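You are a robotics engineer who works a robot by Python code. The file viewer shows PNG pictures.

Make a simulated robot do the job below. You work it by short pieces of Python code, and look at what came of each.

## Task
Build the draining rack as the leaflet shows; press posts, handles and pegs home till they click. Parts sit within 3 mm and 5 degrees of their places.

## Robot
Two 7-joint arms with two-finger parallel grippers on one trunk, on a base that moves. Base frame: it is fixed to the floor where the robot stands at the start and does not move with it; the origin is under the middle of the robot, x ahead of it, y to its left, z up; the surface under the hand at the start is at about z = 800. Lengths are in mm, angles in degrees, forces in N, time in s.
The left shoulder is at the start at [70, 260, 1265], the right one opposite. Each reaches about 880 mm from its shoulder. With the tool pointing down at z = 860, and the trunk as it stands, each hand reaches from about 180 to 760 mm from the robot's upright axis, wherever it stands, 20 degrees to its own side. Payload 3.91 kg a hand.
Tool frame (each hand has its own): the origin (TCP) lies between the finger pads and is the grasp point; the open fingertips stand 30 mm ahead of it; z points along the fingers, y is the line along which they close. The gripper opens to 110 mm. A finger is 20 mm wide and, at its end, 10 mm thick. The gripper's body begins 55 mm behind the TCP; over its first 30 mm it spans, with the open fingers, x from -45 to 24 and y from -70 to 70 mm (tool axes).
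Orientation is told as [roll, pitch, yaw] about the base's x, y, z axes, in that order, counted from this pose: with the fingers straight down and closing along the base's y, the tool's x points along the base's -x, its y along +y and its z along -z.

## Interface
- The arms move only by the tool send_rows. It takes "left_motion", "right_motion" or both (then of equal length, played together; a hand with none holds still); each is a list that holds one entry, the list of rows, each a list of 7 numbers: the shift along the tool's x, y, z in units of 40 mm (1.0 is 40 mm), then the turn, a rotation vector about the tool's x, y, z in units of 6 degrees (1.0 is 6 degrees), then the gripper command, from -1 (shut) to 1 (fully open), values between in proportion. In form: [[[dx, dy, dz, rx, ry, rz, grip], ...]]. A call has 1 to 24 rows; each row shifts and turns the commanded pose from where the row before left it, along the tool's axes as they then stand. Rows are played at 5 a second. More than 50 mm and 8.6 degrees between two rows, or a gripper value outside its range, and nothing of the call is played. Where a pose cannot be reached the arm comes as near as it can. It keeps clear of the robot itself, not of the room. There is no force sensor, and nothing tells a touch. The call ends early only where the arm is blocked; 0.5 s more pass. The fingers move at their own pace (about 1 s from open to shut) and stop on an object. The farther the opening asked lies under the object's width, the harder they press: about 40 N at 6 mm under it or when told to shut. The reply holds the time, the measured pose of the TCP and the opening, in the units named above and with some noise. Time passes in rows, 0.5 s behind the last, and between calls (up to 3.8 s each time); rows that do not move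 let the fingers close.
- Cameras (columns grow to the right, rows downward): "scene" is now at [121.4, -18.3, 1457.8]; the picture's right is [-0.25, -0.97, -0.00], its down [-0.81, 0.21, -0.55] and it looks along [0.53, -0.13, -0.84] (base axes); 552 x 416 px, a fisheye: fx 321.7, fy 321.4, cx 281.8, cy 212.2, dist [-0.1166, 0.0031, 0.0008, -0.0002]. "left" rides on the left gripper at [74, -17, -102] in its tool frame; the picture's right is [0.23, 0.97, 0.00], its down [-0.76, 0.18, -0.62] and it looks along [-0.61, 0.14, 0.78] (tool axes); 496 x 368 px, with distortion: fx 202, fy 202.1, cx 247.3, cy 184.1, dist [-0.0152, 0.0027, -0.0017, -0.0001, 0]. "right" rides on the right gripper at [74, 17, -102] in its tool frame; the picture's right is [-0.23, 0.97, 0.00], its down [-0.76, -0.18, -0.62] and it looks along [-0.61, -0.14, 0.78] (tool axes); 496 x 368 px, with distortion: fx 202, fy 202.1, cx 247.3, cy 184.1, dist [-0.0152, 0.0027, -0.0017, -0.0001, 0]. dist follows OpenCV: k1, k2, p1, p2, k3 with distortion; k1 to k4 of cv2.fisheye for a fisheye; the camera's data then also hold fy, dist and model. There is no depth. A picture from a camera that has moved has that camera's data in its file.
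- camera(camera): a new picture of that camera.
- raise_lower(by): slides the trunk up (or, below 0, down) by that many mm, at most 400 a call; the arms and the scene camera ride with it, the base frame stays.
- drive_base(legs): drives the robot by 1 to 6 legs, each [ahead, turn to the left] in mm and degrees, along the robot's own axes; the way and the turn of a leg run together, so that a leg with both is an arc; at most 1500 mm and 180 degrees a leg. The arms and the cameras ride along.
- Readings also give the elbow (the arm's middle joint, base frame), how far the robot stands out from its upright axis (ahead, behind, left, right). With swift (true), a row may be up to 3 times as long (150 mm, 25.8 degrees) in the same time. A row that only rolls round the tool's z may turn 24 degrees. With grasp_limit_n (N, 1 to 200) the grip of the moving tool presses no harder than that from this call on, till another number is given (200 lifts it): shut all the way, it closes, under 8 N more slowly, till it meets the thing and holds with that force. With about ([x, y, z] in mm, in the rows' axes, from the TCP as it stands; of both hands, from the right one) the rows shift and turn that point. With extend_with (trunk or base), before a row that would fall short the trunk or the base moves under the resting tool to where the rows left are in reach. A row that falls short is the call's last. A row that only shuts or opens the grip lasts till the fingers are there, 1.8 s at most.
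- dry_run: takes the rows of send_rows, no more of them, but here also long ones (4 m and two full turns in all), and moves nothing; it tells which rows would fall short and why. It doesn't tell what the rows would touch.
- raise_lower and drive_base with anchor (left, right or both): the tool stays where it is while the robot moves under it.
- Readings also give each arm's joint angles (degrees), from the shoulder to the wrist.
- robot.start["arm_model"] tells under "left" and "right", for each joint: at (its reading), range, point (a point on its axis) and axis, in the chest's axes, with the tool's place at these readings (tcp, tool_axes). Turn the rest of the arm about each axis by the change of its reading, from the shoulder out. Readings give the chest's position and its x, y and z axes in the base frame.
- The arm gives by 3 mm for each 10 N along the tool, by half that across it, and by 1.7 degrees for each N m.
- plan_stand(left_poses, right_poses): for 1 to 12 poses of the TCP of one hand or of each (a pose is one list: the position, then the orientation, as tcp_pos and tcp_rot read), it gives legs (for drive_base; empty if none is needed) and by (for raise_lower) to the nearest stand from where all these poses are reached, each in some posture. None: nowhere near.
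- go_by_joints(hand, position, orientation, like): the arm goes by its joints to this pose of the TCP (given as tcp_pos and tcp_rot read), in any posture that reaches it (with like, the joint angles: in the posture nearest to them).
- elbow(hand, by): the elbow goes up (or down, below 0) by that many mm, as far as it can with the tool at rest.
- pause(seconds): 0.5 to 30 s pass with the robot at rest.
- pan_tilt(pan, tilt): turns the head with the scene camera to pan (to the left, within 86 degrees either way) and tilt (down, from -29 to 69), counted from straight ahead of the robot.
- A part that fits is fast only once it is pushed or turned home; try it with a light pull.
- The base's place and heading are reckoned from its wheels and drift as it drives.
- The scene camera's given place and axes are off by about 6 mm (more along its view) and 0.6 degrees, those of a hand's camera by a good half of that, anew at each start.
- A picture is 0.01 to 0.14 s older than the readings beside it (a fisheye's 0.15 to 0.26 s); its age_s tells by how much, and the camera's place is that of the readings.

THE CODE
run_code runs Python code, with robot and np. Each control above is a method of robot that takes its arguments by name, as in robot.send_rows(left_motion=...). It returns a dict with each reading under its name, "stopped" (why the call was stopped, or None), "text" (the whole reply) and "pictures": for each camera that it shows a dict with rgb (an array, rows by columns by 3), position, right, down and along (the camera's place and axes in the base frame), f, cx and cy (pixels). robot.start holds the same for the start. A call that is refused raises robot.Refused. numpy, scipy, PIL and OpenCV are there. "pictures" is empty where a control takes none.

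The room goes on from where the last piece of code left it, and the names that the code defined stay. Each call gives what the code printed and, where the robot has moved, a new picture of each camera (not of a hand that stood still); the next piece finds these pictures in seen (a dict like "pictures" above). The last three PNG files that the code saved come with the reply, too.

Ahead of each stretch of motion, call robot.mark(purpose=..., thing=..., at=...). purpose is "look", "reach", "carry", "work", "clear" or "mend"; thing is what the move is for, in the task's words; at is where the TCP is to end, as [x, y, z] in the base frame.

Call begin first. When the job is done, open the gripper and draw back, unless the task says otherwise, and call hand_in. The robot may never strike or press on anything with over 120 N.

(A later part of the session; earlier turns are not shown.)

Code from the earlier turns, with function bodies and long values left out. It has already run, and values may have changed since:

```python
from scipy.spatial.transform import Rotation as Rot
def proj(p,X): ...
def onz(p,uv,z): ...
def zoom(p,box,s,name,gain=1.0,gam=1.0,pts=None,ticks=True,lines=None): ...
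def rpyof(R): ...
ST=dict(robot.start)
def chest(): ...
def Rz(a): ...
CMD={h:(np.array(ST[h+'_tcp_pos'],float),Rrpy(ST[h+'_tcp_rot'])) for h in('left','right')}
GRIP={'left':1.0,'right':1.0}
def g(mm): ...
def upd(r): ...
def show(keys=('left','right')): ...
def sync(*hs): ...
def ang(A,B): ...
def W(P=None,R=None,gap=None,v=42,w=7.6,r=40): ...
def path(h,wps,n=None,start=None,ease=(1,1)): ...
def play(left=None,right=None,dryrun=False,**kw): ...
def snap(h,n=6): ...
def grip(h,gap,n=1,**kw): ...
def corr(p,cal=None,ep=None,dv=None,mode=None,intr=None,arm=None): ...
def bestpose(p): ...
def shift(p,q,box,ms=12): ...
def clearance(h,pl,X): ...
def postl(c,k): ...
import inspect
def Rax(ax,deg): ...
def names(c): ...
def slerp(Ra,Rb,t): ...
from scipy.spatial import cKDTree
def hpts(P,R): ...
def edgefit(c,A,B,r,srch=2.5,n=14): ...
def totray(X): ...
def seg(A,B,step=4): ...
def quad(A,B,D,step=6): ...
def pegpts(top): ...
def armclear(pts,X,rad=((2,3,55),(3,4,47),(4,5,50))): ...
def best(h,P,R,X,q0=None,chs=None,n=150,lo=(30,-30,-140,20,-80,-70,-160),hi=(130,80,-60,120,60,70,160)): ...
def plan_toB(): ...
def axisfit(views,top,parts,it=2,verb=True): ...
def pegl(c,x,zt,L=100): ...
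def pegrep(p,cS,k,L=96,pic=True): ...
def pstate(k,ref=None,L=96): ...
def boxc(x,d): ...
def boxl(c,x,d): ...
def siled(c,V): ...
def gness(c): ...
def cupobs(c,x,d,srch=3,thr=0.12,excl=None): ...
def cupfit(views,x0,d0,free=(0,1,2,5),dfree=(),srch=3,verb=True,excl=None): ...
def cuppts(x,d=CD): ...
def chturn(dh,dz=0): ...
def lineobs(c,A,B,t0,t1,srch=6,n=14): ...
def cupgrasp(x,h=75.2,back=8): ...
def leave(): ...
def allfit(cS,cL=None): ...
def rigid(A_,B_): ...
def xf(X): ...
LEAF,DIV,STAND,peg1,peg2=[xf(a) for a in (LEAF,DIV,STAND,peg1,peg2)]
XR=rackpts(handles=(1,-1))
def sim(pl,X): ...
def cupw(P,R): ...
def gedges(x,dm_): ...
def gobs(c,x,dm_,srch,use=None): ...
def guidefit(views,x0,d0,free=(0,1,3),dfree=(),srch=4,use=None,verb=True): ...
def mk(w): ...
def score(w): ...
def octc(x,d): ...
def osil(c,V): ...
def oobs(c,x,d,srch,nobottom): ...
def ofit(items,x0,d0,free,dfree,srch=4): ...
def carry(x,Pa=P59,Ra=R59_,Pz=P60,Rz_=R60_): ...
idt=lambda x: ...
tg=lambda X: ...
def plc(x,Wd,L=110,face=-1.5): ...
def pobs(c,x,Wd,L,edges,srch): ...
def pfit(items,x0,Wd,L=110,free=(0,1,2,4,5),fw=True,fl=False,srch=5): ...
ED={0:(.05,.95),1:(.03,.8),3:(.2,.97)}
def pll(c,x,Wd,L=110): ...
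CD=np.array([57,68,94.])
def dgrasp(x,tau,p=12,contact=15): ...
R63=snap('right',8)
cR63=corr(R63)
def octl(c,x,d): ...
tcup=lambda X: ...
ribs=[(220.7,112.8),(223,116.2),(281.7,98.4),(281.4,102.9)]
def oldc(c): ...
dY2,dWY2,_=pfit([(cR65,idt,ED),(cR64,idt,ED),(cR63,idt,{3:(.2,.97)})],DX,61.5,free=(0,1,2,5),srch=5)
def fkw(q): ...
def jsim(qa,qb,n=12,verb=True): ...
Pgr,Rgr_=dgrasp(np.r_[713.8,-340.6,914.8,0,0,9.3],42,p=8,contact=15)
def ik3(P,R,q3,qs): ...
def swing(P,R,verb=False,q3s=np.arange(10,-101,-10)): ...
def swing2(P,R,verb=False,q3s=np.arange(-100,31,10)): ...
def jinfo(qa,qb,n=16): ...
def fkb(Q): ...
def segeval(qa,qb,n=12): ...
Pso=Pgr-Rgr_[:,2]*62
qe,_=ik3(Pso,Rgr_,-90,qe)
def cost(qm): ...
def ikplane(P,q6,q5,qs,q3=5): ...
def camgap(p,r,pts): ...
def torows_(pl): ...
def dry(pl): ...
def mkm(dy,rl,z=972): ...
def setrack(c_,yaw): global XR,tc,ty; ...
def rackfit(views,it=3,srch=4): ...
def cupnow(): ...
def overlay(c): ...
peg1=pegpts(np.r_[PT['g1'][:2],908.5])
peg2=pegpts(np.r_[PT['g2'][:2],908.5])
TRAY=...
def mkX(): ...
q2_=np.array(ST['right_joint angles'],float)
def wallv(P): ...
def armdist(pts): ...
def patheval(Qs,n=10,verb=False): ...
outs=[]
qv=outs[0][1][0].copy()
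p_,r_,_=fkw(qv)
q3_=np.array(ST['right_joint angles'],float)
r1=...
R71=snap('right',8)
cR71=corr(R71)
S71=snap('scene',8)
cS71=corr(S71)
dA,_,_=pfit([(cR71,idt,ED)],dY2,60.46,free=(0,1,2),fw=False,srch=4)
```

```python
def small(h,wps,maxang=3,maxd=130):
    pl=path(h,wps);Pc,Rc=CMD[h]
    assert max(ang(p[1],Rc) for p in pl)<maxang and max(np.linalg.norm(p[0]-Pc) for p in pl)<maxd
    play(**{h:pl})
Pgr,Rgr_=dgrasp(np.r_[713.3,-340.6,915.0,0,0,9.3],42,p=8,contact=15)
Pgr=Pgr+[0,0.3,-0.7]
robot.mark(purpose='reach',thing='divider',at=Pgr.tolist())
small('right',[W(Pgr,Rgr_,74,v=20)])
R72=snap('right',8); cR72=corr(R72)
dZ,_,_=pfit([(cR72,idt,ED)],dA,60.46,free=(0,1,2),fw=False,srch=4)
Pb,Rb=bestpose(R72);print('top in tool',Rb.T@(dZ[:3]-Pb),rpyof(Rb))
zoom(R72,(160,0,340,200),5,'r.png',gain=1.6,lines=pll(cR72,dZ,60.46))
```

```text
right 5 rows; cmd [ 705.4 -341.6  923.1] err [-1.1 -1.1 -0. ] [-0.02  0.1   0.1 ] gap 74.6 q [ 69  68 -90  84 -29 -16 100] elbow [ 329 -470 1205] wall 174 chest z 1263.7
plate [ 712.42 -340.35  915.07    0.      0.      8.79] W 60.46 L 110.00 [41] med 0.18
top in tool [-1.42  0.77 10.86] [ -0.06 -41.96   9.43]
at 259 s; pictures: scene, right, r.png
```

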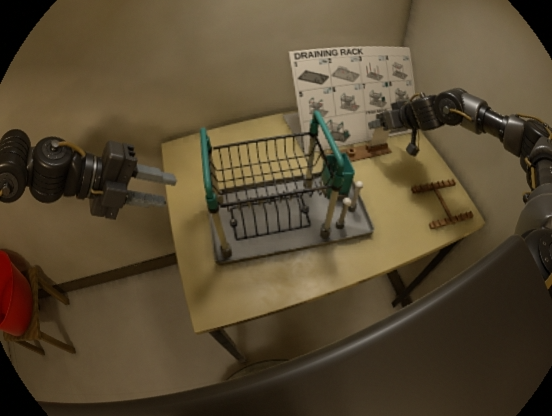

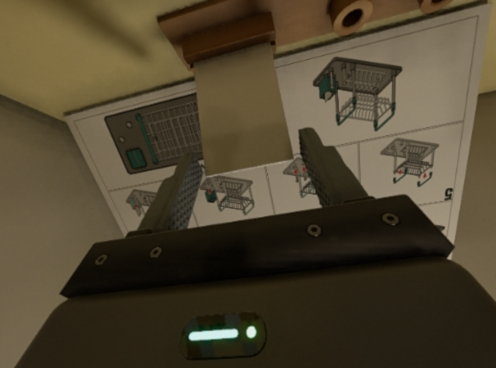

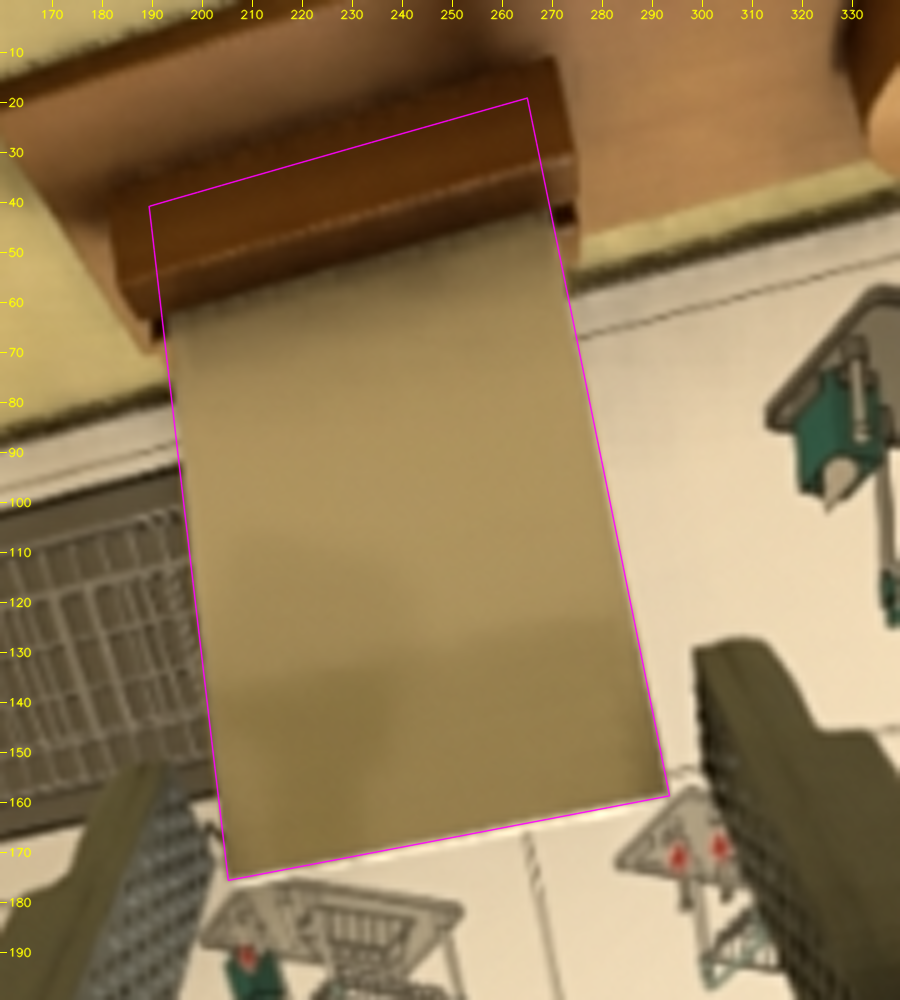

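```python
grip('right',0,grasp_limit_n=18)
R73=snap('right',8); cR73=corr(R73)
dZ2,_,_=pfit([(cR73,idt,ED)],dZ,60.46,free=(0,1,2,3,4,5),fw=False,srch=4)
dZ3,_,_=pfit([(cR73,idt,ED)],dZ,60.46,free=(0,1,2),fw=False,srch=4)
dZ1,_,_=pfit([(cR72,idt,ED)],dZ,60.46,free=(0,1,2,3,4,5),fw=False,srch=4)
Pb,Rb=bestpose(R73);print('top in tool',Rb.T@(dZ2[:3]-Pb),Rb.T@(dZ3[:3]-Pb),rpyof(Rb))
zoom(R73,(160,0,340,200),5,'r.png',gain=1.6,lines=pll(cR73,dZ3,60.46))
vC=Rb.T@(np.r_[713.3,dZ3[1]+0.15,915.0]-Pb);vC[1]=0;vR=Rb.T@Rz(9.3);print(vC)
xcup=cupnow();print(xcup)
Rv=Rz(xcup[5])@vR.T;Pv=np.r_[xcup[:2],898.5+110+10]-Rv@vC;print(Pv,rpyof(Rv))
Pc,Rc=CMD['right']
X2=np.vstack([XR,LEAF,peg1,peg2,STAND,cuppts(xcup,CD),TRAY]);tr2=cKDTree(X2)
PL_=quad([0,30,0],[0,-30,0],[0,30,-110],6)
pl=path('right',[W(Pc+[0,0,52],Rc,v=18,r=18),W([665,-285,1040],slerp(Rc,Rv,0.5),r=50,w=7.5,v=32),W(Pv+[8,-22,14],slerp(Rc,Rv,0.97),r=15,w=7.5,v=32),W(Pv,Rv,v=14)])
sim(pl,X2);print([round(tr2.query(PL_@(p[1]@vR).T+p[0]+p[1]@vC)[0].min()) for p in pl])
print(dry(pl))
```

```text
right gap 60.2 tcp [704.2, -342.3, 923.4] [0.0, -41.9, 9.4] err [-1.2 -0.7  0.3] None
plate [ 710.76 -340.72  915.46   -0.11   -1.34    9.9 ] W 60.46 L 110.00 [33] med 0.11
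plate [ 712.44 -340.46  914.95    0.      0.      8.79] W 60.46 L 110.00 [33] med 0.20
plate [ 711.8  -340.55  915.27    0.04   -0.53   10.03] W 60.46 L 110.00 [40] med 0.09
top in tool [-0.24  0.3   9.68] [-1.17  0.28 11.2 ] [ -0.03 -41.96   9.42]
[-1.85  0.   11.74]
[ 586.8  -168.17  804.8     0.      0.     93.22]
[ 587.33 -177.38 1026.  ] [ -0.03 -41.96  93.34]
[ 705. -342.  930.] [  0. -42.   9.] (76, 114) [[ 70.  68. -89.  84. -30. -16. 100.]] [0.] elbow [ 331. -471. 1206.] [325, 243, 185] 173
[ 705. -342.  944.] [  0. -42.   9.] (82, 121) [[ 71.  69. -89.  86. -32. -16. 100.]] [0.] elbow [ 329. -473. 1212.] [328, 253, 195] 171
[ 705. -341.  962.] [ -0. -42.   9.] (91, 132) [[ 74.  70. -88.  87. -35. -16. 101.]] [0.] elbow [ 327. -476. 1219.] [332, 259, 208] 169
[ 700. -335.  982.] [ -0. -42.  14.] (104, 145) [[ 76.  71. -87.  88. -37. -13.  98.]] [0.] elbow [ 321. -481. 1228.] [337, 271, 223] 165
[ 693. -325.  994.] [ -0. -42.  22.] (113, 153) [[ 77.  72. -87.  89. -38.  -7.  93.]] [0.] elbow [ 317. -484. 1233.] [341, 280, 232] 162
[ 686. -315. 1006.] [ -0. -42.  29.] (123, 161) [[ 79.  73. -87.  89. -40.  -2.  87.]] [0.] elbow [ 314. -486. 1238.] [343, 289, 240] 160
[ 679. -305. 1016.] [ -0. -42.  36.] (133, 167) [[ 80.  73. -87.  89. -42.   4.  82.]] [0.] elbow [ 314. -487. 1242.] [344, 296, 247] 159
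[ 671. -294. 1025.] [ -0. -42.  44.] (137, 161) [[ 82.  73. -87.  88. -45.   9.  76.]] [0.] elbow [ 316. -486. 1246.] [344, 301, 252] 160
[ 662. -282. 1032.] [ -0. -42.  51.] (132, 155) [[ 84.  72. -88.  88. -47.  14.  71.]] [0.] elbow [ 319. -484. 1249.] [344, 304, 254] 162
[ 651. -269. 1037.] [ -0. -42.  58.] (126, 150) [[ 85.  71. -88.  87. -50.  19.  66.]] [0.] elbow [ 324. -481. 1252.] [342, 304, 252] 164
[ 640. -254. 1040.] [ -0. -42.  65.] (120, 143) [[ 86.  70. -89.  87. -52.  23.  60.]] [0.] elbow [ 330. -477. 1254.] [340, 300, 248] 167
[ 627. -239. 1040.] [ -0. -42.  73.] (109, 135) [[ 87.  69. -90.  87. -54.  26.  55.]] [0.] elbow [ 337. -471. 1256.] [337, 293, 239] 171
[ 615. -223. 1040.] [ -0. -42.  80.] (92, 127) [[ 88.  67. -91.  87. -57.  29.  50.]] [0.] elbow [ 345. -465. 1258.] [333, 284, 229] 177
[ 602. -207. 1040.] [ -0. -42.  87.] (77, 119) [[ 89.  66. -92.  87. -59.  32.  45.]] [0.] elbow [ 355. -457. 1260.] [328, 274, 216] 183
[ 592. -191. 1034.] [ -0. -42.  92.] (60, 106) [[ 89.  64. -93.  88. -60.  33.  42.]] [0.] elbow [ 362. -450. 1259.] [323, 258, 200] 189
[ 589. -182. 1029.] [ -0. -42.  93.] (52, 96) [[ 88.  63. -93.  89. -59.  33.  43.]] [0.] elbow [ 365. -447. 1257.] [321, 249, 189] 191
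[ 587. -177. 1026.] [ -0. -42.  93.] (48, 91) [[ 88.  63. -93.  89. -58.  33.  43.]] [0.] elbow [ 367. -445. 1255.] [319, 244, 184] 192
[3, 7, 25, 45, 57, 68, 79, 80, 67, 55, 45, 35, 27, 24, 18, 13, 11]
17 rows: every row is in reach
at 260 s; pictures: scene, right, r.png
```

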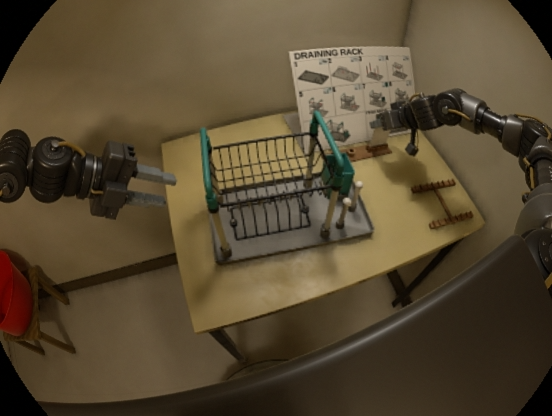

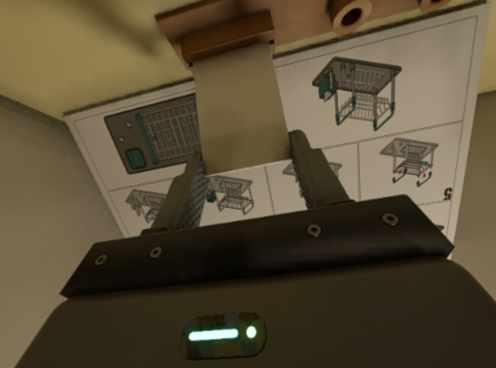

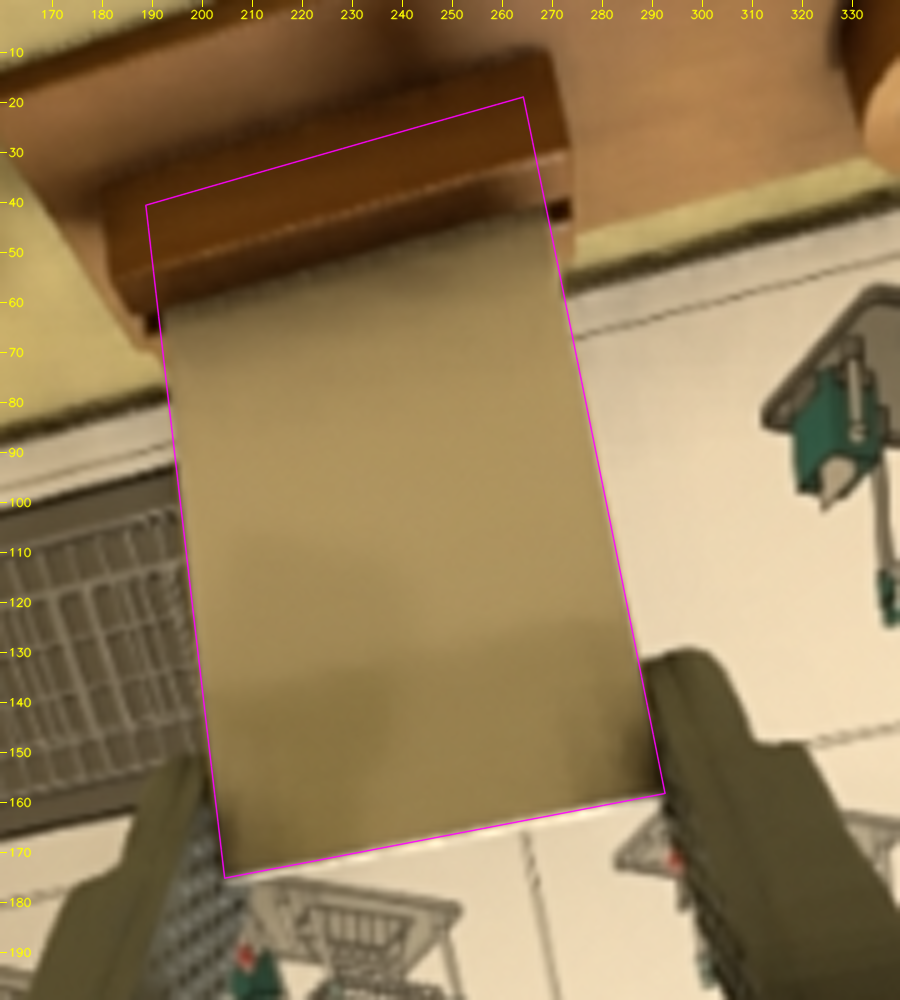

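```python
L73=snap('left',10)
robot.mark(purpose='carry',thing='divider',at=(Pv-[0,0,98]).tolist())
play(right=pl)
R74=snap('right',10); cR74=corr(R74); S74=snap('scene',10); cS74=corr(S74); L74=snap('left',10); cL74=corr(L74)
Pb,Rb=bestpose(R74)
xv=np.r_[Pb+Rb@vC,Rot.from_matrix(Rb@vR).as_euler('xyz',degrees=True)];print('plate by arm',xv)
zoom(R74,(165,0,315,90),7.5,'r.png',gain=2.0,lines=pll(cR74,xv,60.8)+octl(cR74,xcup,[55.7,66.8,93,1.9])[8:16])
zoom(R74,(165,0,315,90),7.5,'r2.png',gain=2.0)
zoom(S74,(310,100,390,200),9,'s.png',gain=1.5,lines=pll(cS74,xv,60.8))
```

```text
right 17 rows; cmd [ 587.3 -177.4 1026. ] err [ 0.9  0.1 -1. ] [-0.16 -0.06 -0.29] gap 60.2 q [ 89  63 -94  90 -58  32  44] elbow [ 366 -447 1259] wall 191 chest z 1261.8
plate by arm [ 587.63 -168.2  1017.52   -0.07    0.15   92.98]
at 264 s; pictures: scene, right, r.png, r2.png, s.png
```

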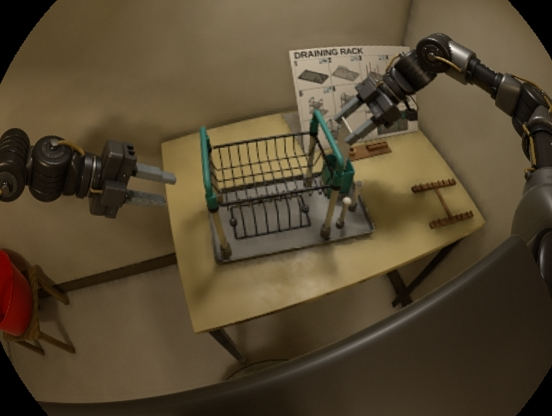

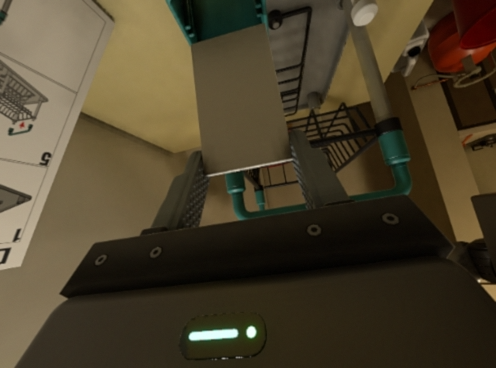

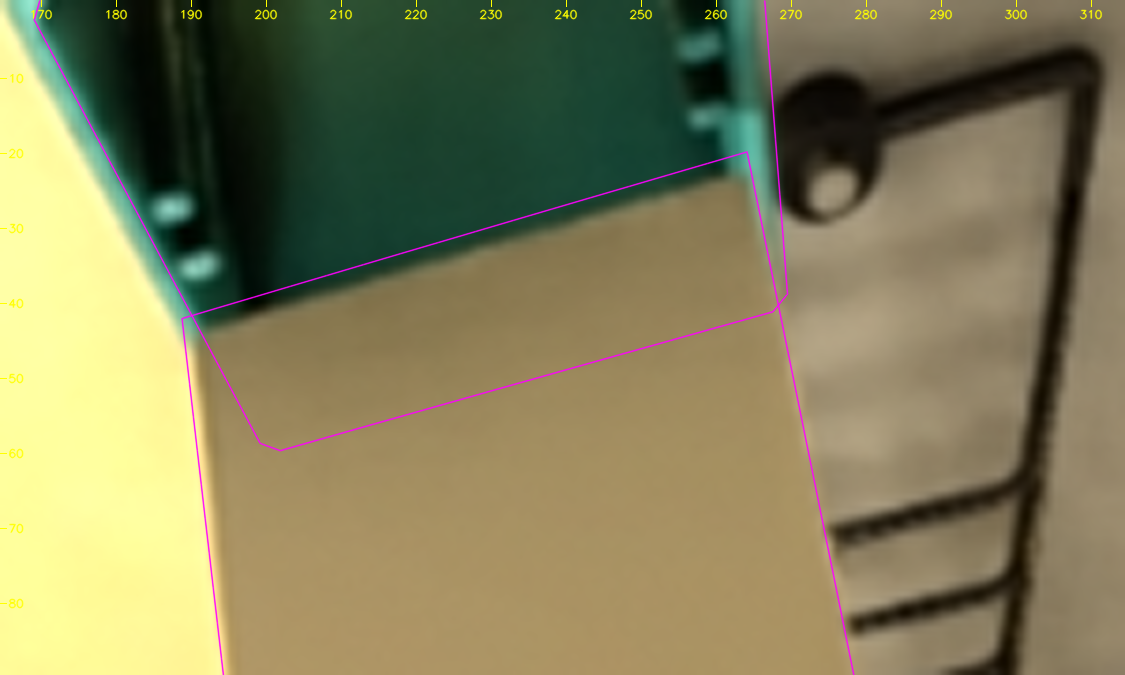

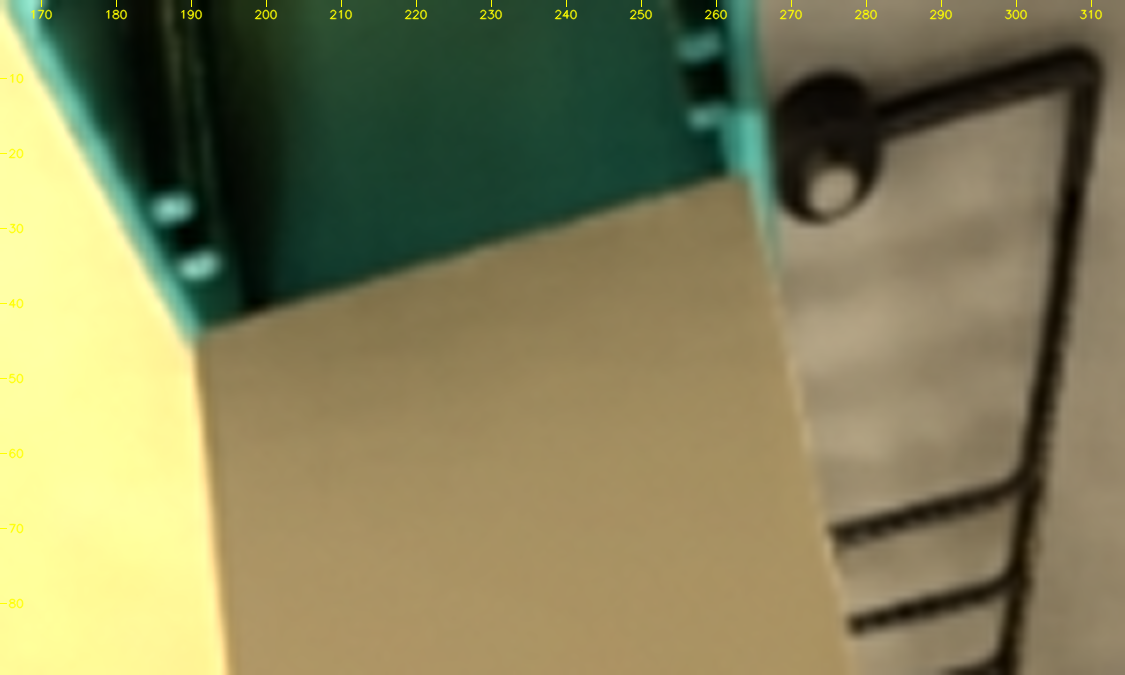

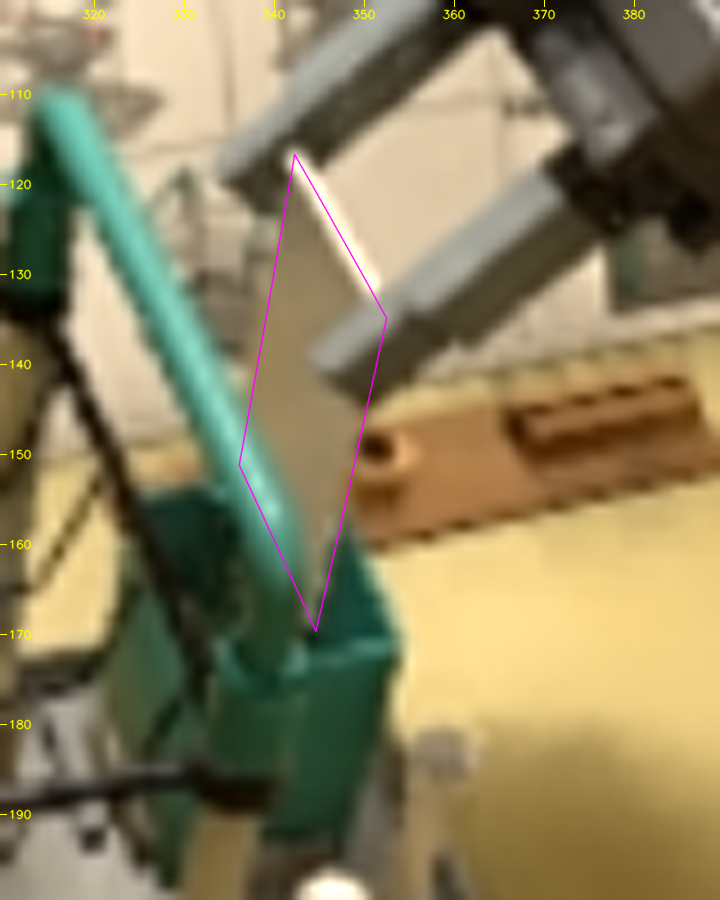

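```python
def blob(p,u,r=3.2):
    im=p['rgbf'][...,1].astype(float);u=np.array(u,float)
    for _ in range(4):
        yy,xx=np.mgrid[max(0,int(u[1])-6):int(u[1])+7,int(u[0])-6:int(u[0])+7];d=np.hypot(xx-u[0],yy-u[1]);v=im[yy,xx]
        w_=np.clip(v-0.55*v[d<r].max(),0,None)*(d<r);u=np.array([(w_*xx).sum(),(w_*yy).sum()])/w_.sum()
    return u
rb=[blob(R74,u_) for u_ in ((187.5,27.3),(191.2,35),(258,5.7),(258.7,15.2))];print(np.round(rb,2))
rb63=[blob(R63,u_,2.3) for u_ in ribs]
for z in (899,897.5,896):
    A_=np.array([onz(cR74,u_,z).ravel() for u_ in rb]);B_=np.array([onz(cR63,u_,z).ravel() for u_ in rb63])
    d=A_[:2].mean(0)-A_[2:].mean(0)
    print(z,'centre',A_.mean(0)[:2].round(2),'span %.2f (R63 %.2f)'%(np.linalg.norm(d),np.linalg.norm(B_[:2].mean(0)-B_[2:].mean(0))),'yaw %.2f'%np.degrees(np.arctan2(d[1],d[0])),'rib gap',np.linalg.norm(A_[0]-A_[1]).round(2),np.linalg.norm(A_[2]-A_[3]).round(2))
EA={0:(.08,.92),1:(.2,.95),2:(.05,.9),3:(.05,.8)}
for fr in ((0,1,2,3,5),(0,1,2,3,4,5)):
    x_,w_,l_=pfit([(cR74,idt,EA)],xv,60.8,108,free=fr,fw=False,fl=True,srch=3)
    V=plc(x_,w_,l_,face=0);print('   bottom centre',V[2:].mean(0).round(2))
cL73=corr(L73)
xs=np.r_[713.3,-340.4,915,0,0,9.3]
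zoom(L73,(310,20,370,65),16,'l.png',gain=1.6,lines=pll(cL73,xs,60.8))
u_=proj(cL74,np.array([[587,-168,940.]]))[0].astype(int)
zoom(L74,(u_[0]-45,max(0,u_[1]-40),u_[0]+45,u_[1]+40),11,'l2.png',gain=2.2,lines=pll(cL74,xv,60.8)+boxl(cL74,xcup,[56,67,92.7])[4:8])
zoom(S74,(325,108,365,180),14,'s.png',gain=1.5)
```

```text
[[187.3   27.42]
 [190.77  35.21]
 [257.6    5.76]
 [260.37  15.55]]
899 centre [ 588.32 -170.76] span 56.77 (R63 56.34) yaw 2.62 rib gap 6.93 8.04
897.5 centre [ 588.42 -169.48] span 57.33 (R63 57.20) yaw 2.62 rib gap 7.0 8.12
896 centre [ 588.53 -168.21] span 57.88 (R63 58.06) yaw 2.62 rib gap 7.06 8.2
plate [ 587.46 -168.08 1016.97    0.06    0.15   93.2 ] W 60.80 L 107.48 [54] med 0.11
   bottom centre [ 587.36 -168.37  909.49]
plate [ 587.08 -170.74 1017.78   -0.55   -2.92   92.58] W 60.80 L 112.03 [54] med 0.09
   bottom centre [ 587.9  -164.99  905.9 ]
at 264 s; pictures: l.png, l2.png, s.png
```

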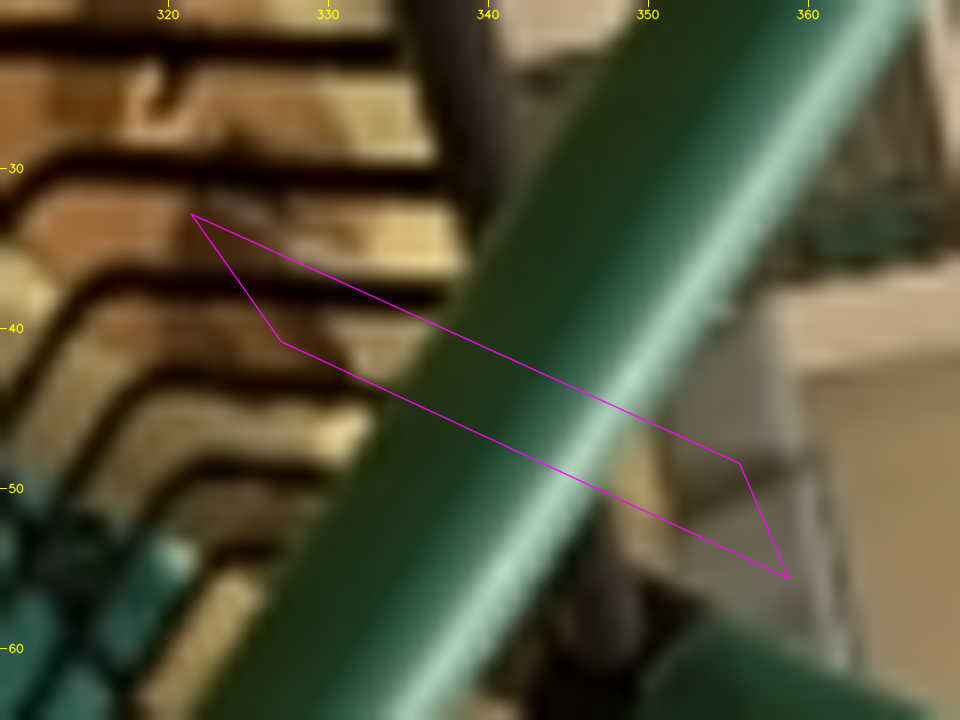

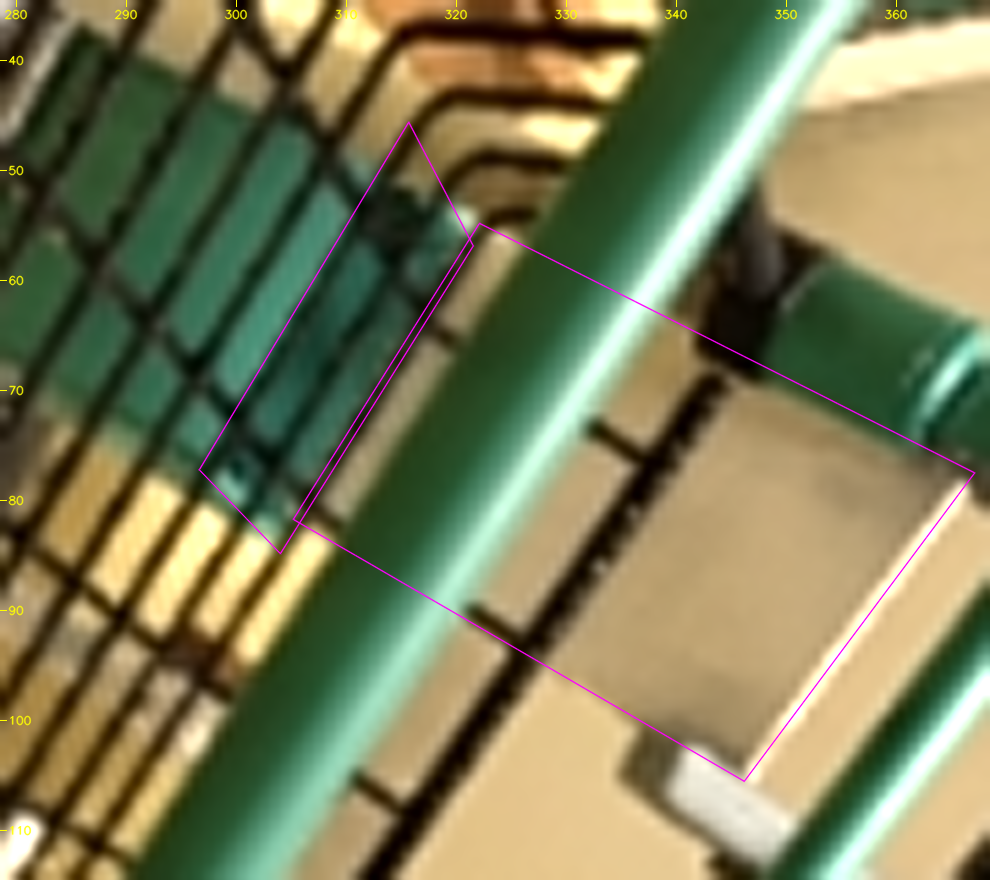

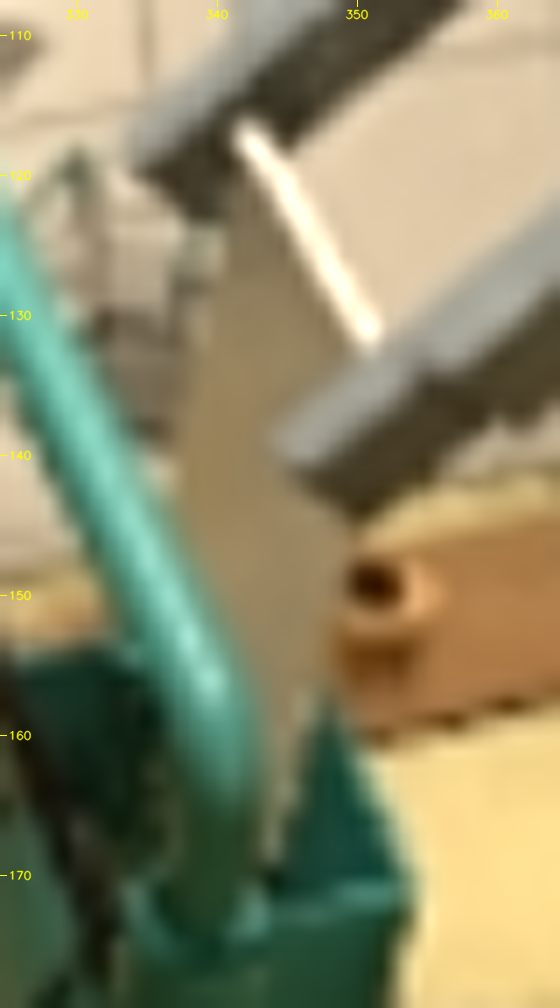

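```python
Pc,Rc=CMD['right']
robot.mark(purpose='carry',thing='divider',at=(Pc+[1.3,-0.8,-100]).tolist())
small('right',[W(Pc+[1.3,-0.8,-10],Rc,v=5)])
R75=snap('right',10); cR75=corr(R75); L75=snap('left',10); cL75=corr(L75)
Pb,Rb=bestpose(R75)
xv=np.r_[Pb+Rb@vC,Rot.from_matrix(Rb@vR).as_euler('xyz',degrees=True)]
x_,w_,l_=pfit([(cR75,idt,EA)],xv,60.8,107.5,free=(0,1,2,3,5),fw=False,fl=True,srch=3)
V=plc(x_,w_,l_,face=0);print('bottom centre',V[2:].mean(0).round(2))
sl=np.array([[588.75,-169.4,897.3]])+np.array([[sx*28.7,sy*3.55,0] for sx in (1,-1) for sy in (-1,1)])@Rz(3.1).T
zoom(R75,(170,0,280,60),10,'r.png',gain=2.0,pts=proj(cR75,sl),lines=pll(cR75,x_,60.8,l_))
zoom(R75,(170,0,280,60),10,'r2.png',gain=2.0)
```

```text
right 4 rows; cmd [ 588.6 -178.2 1016. ] err [0.8 0.6 0.1] [-0.16 -0.06 -0.29] gap 60.2 q [ 88  63 -94  89 -57  32  43] elbow [ 367 -443 1254] wall 195 chest z 1261.8
plate [ 588.88 -168.18 1007.33    0.07    0.12   93.25] W 60.80 L 107.57 [53] med 0.10
bottom centre [ 588.75 -168.42  899.76]
at 265 s; pictures: scene, right, r.png, r2.png
```

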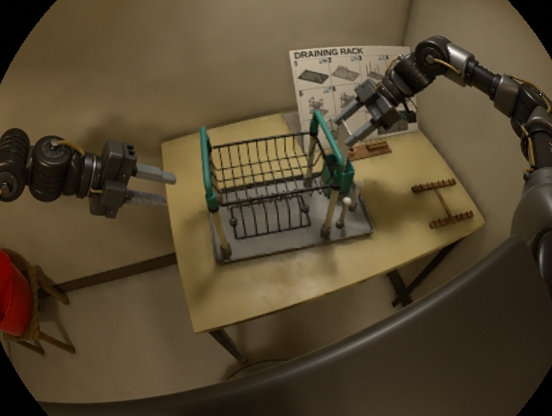

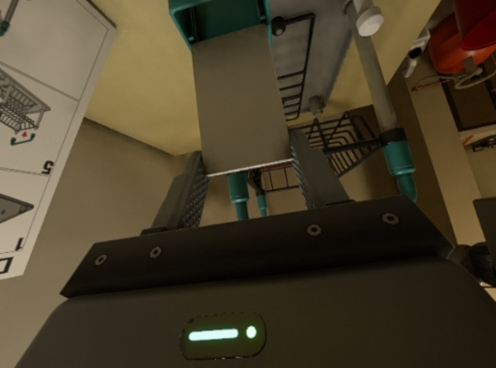

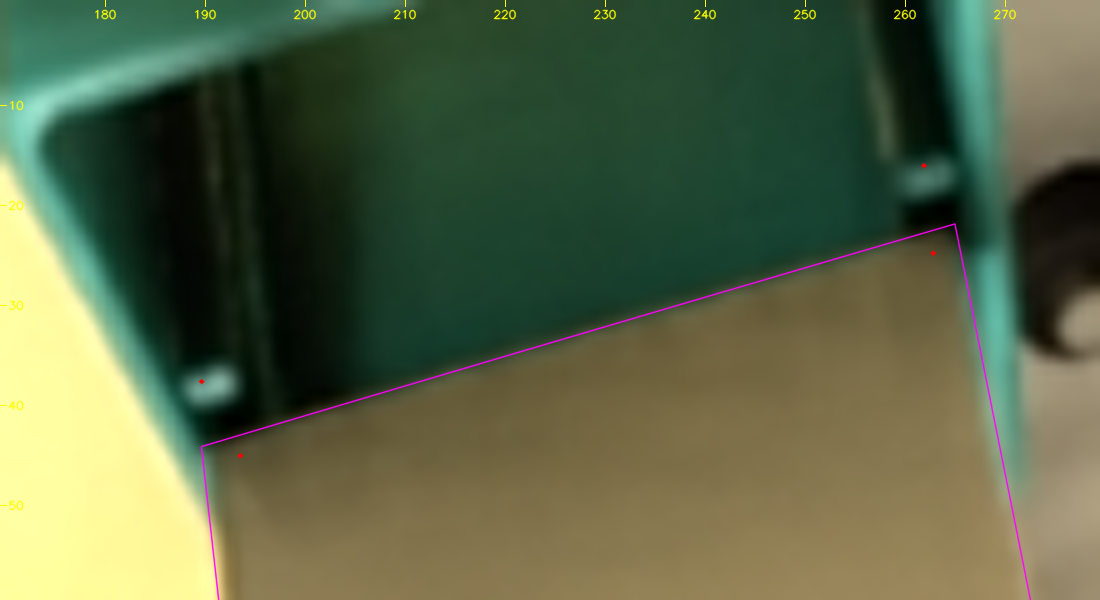

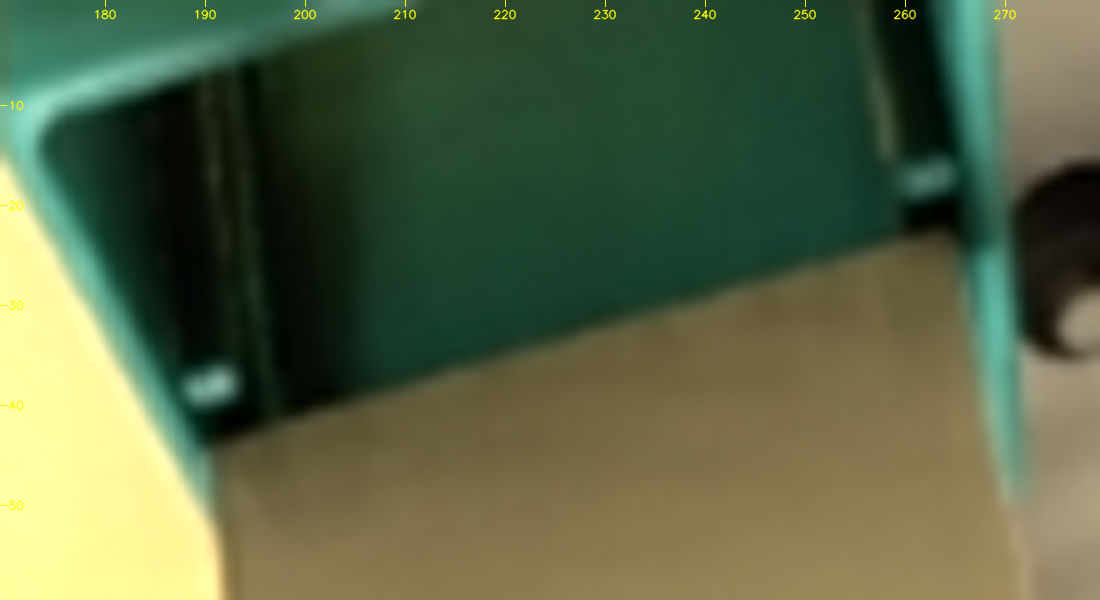

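```python
Pc,Rc=CMD['right']
small('right',[W(Pc+[-0.3,-0.3,-9],Rc,v=3)])
R76=snap('right',10); cR76=corr(R76)
Pb,Rb=bestpose(R76);print('give',(Pb-CMD['right'][0]).round(1),'top edge slip px',shift(R75,R76,(215,156,285,180),ms=5))
zoom(R76,(170,0,280,75),10,'r.png',gain=2.0)
```

```text
right 5 rows; cmd [ 588.3 -178.5 1007. ] err [-0.1 -1.4  0.2] [-0.17  0.01 -0.22] gap 60.2 q [ 87  63 -95  88 -56  32  42] elbow [ 371 -442 1248] wall 195 chest z 1261.8
give [-0.1 -1.3 -0.2] top edge slip px (array([0.06, 0.06]), 0.94)
at 266 s; pictures: scene, right, r.png
```

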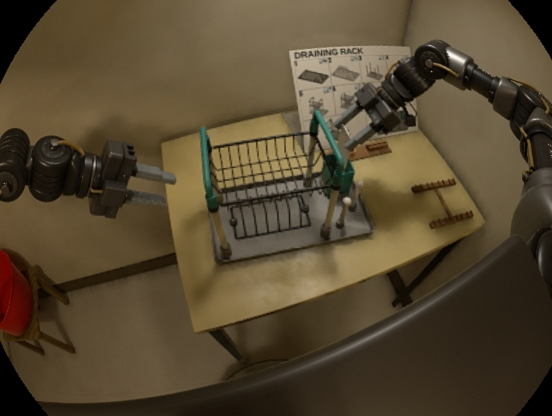

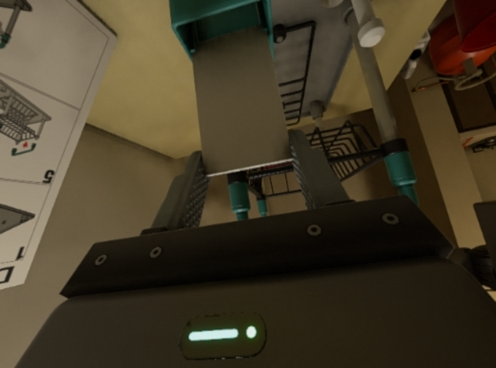

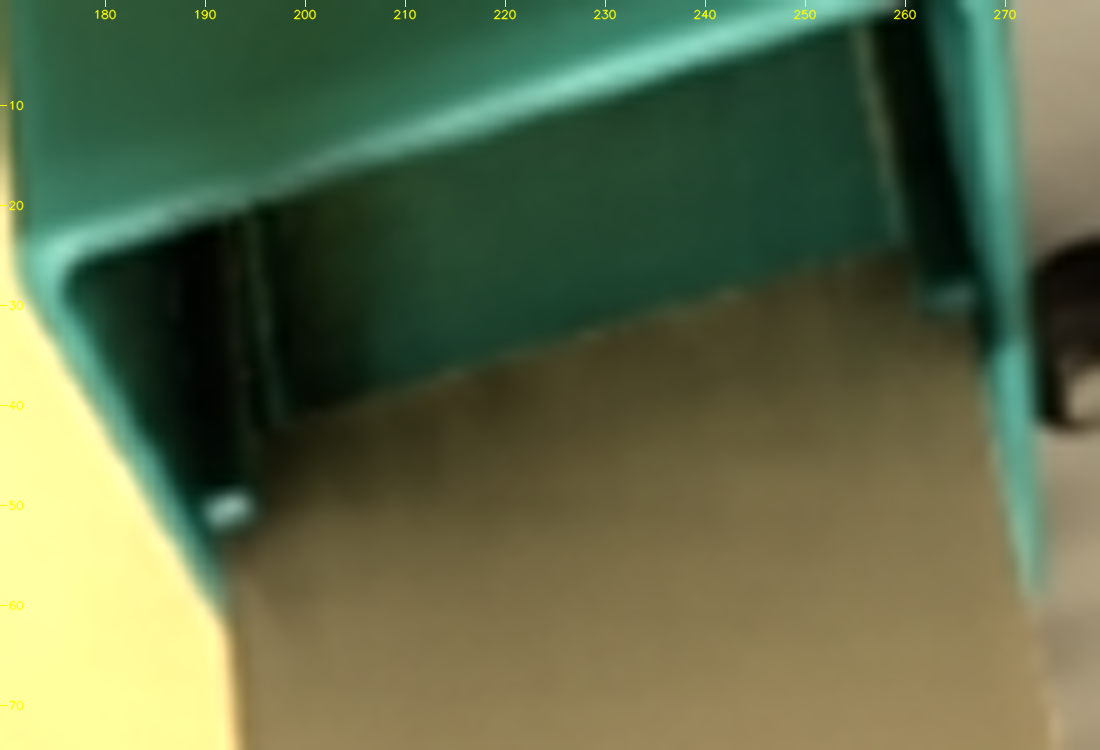

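```python
Pc,Rc=CMD['right']
robot.mark(purpose='carry',thing='divider',at=[float(Pc[0]),float(Pc[1]+0.6),928.0])
small('right',[W([Pc[0],Pc[1]+0.6,928.0],Rc,v=9)])
R77=snap('right',10); cR77=corr(R77); S77=snap('scene',8); L77=snap('left',8)
Pb,Rb=bestpose(R77);print('give',(Pb-CMD['right'][0]).round(1),'top edge slip px',shift(R75,R77,(215,156,285,180),ms=5))
zoom(R77,(150,20,340,220),5,'r.png',gain=2.0)
zoom(S77,(310,120,390,210),9,'s.png',gain=1.5)
```

```text
right 11 rows; cmd [ 588.3 -177.9  928. ] err [-0.1  0.2  1.7] [-0.26 -0.07 -0.19] gap 60.2 q [ 78  60 -97  83 -48  31  38] elbow [ 378 -432 1214] wall 204 chest z 1263.6
give [-0.9 -0.2  0.9] top edge slip px (array([ 5.  , -0.84]), 0.73)
at 269 s; pictures: scene, right, r.png, s.png
```

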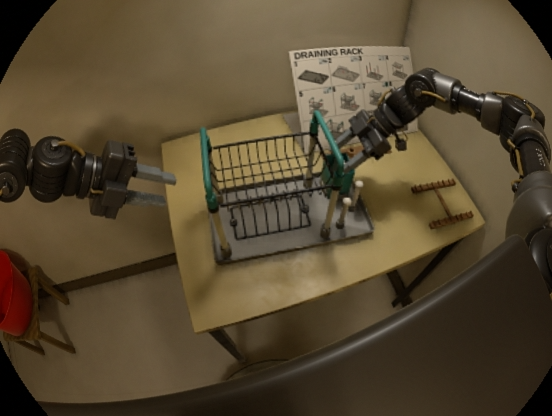

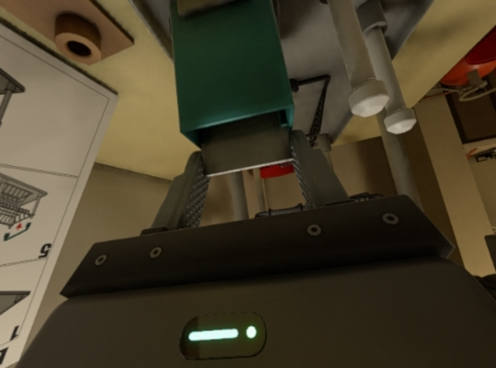

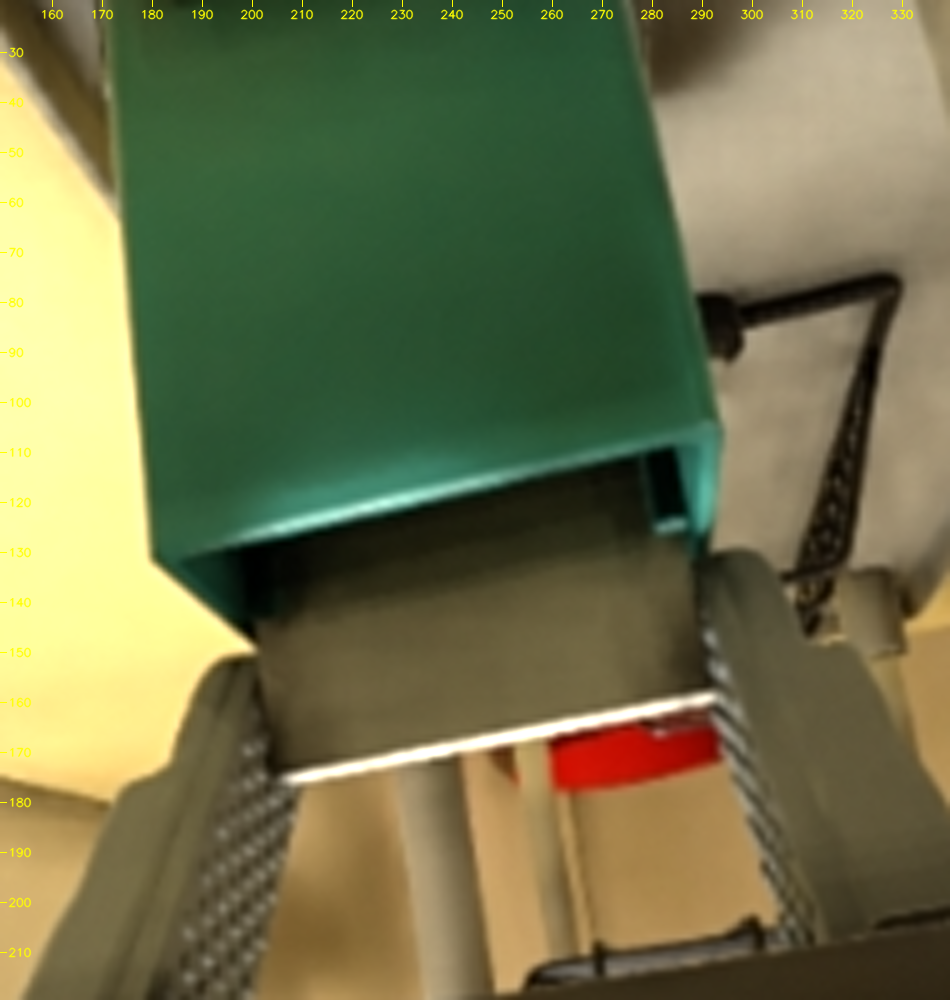

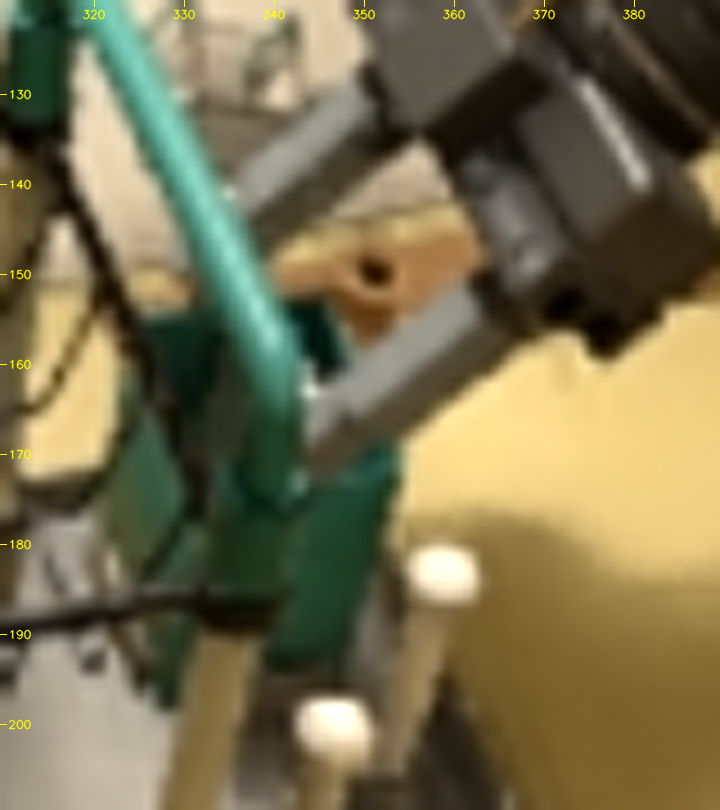

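```python
Pc,Rc=CMD['right']
Pn=Pc+[0,0,-2]
Pw=Pn-Rc[:,2]*60
pl=[(Pn,Rc,GRIP['right']),(Pn,Rc,g(72))]+[(Pn-Rc[:,2]*d,Rc,g(72)) for d in (12,36,52,60)]
print(clearance('right',pl,X2))
robot.mark(purpose='clear',thing='divider',at=Pw.tolist())
play(right=pl)
R78=snap('right',10); cR78=corr(R78); S78=snap('scene',8); L78=snap('left',8)
xs_,_=ofit([(cR78,idt,1)],cupnow(),[55.7,66.8,93,1.9],(0,1,5),())
xp_,_,_=pfit([(cR78,idt,{0:(.08,.92)})],np.r_[xs_[:2],915,0,0,xs_[5]],60.8,107.5,free=(2,3),fw=False,srch=6)
zoom(R78,(170,20,330,170),6.5,'r.png',gain=2.0,lines=pll(cR78,xp_,60.8,17))
zoom(R78,(170,20,330,170),6.5,'r2.png',gain=2.0)
```

```text
[(15, 55), (2, 55), (7, 66), (23, 90), (33, 106), (39, 114)]
right 6 rows; cmd [ 590.6 -217.9  970.6] err [-0.9  0.   1.3] [-0.17  0.01 -0.22] gap 72.1 q [ 84  64 -97  83 -55  35  35] elbow [ 363 -449 1237] wall 190 chest z 1264.1
[ 587.97 -169.24  804.8     0.      0.     90.08] [55.7 66.8 93.   1.9] [41] med 0.19
plate [ 587.97 -169.24  917.58   -1.51    0.     90.08] W 60.80 L 107.50 [14] med 0.00
at 271 s; pictures: scene, right, r.png, r2.png
```

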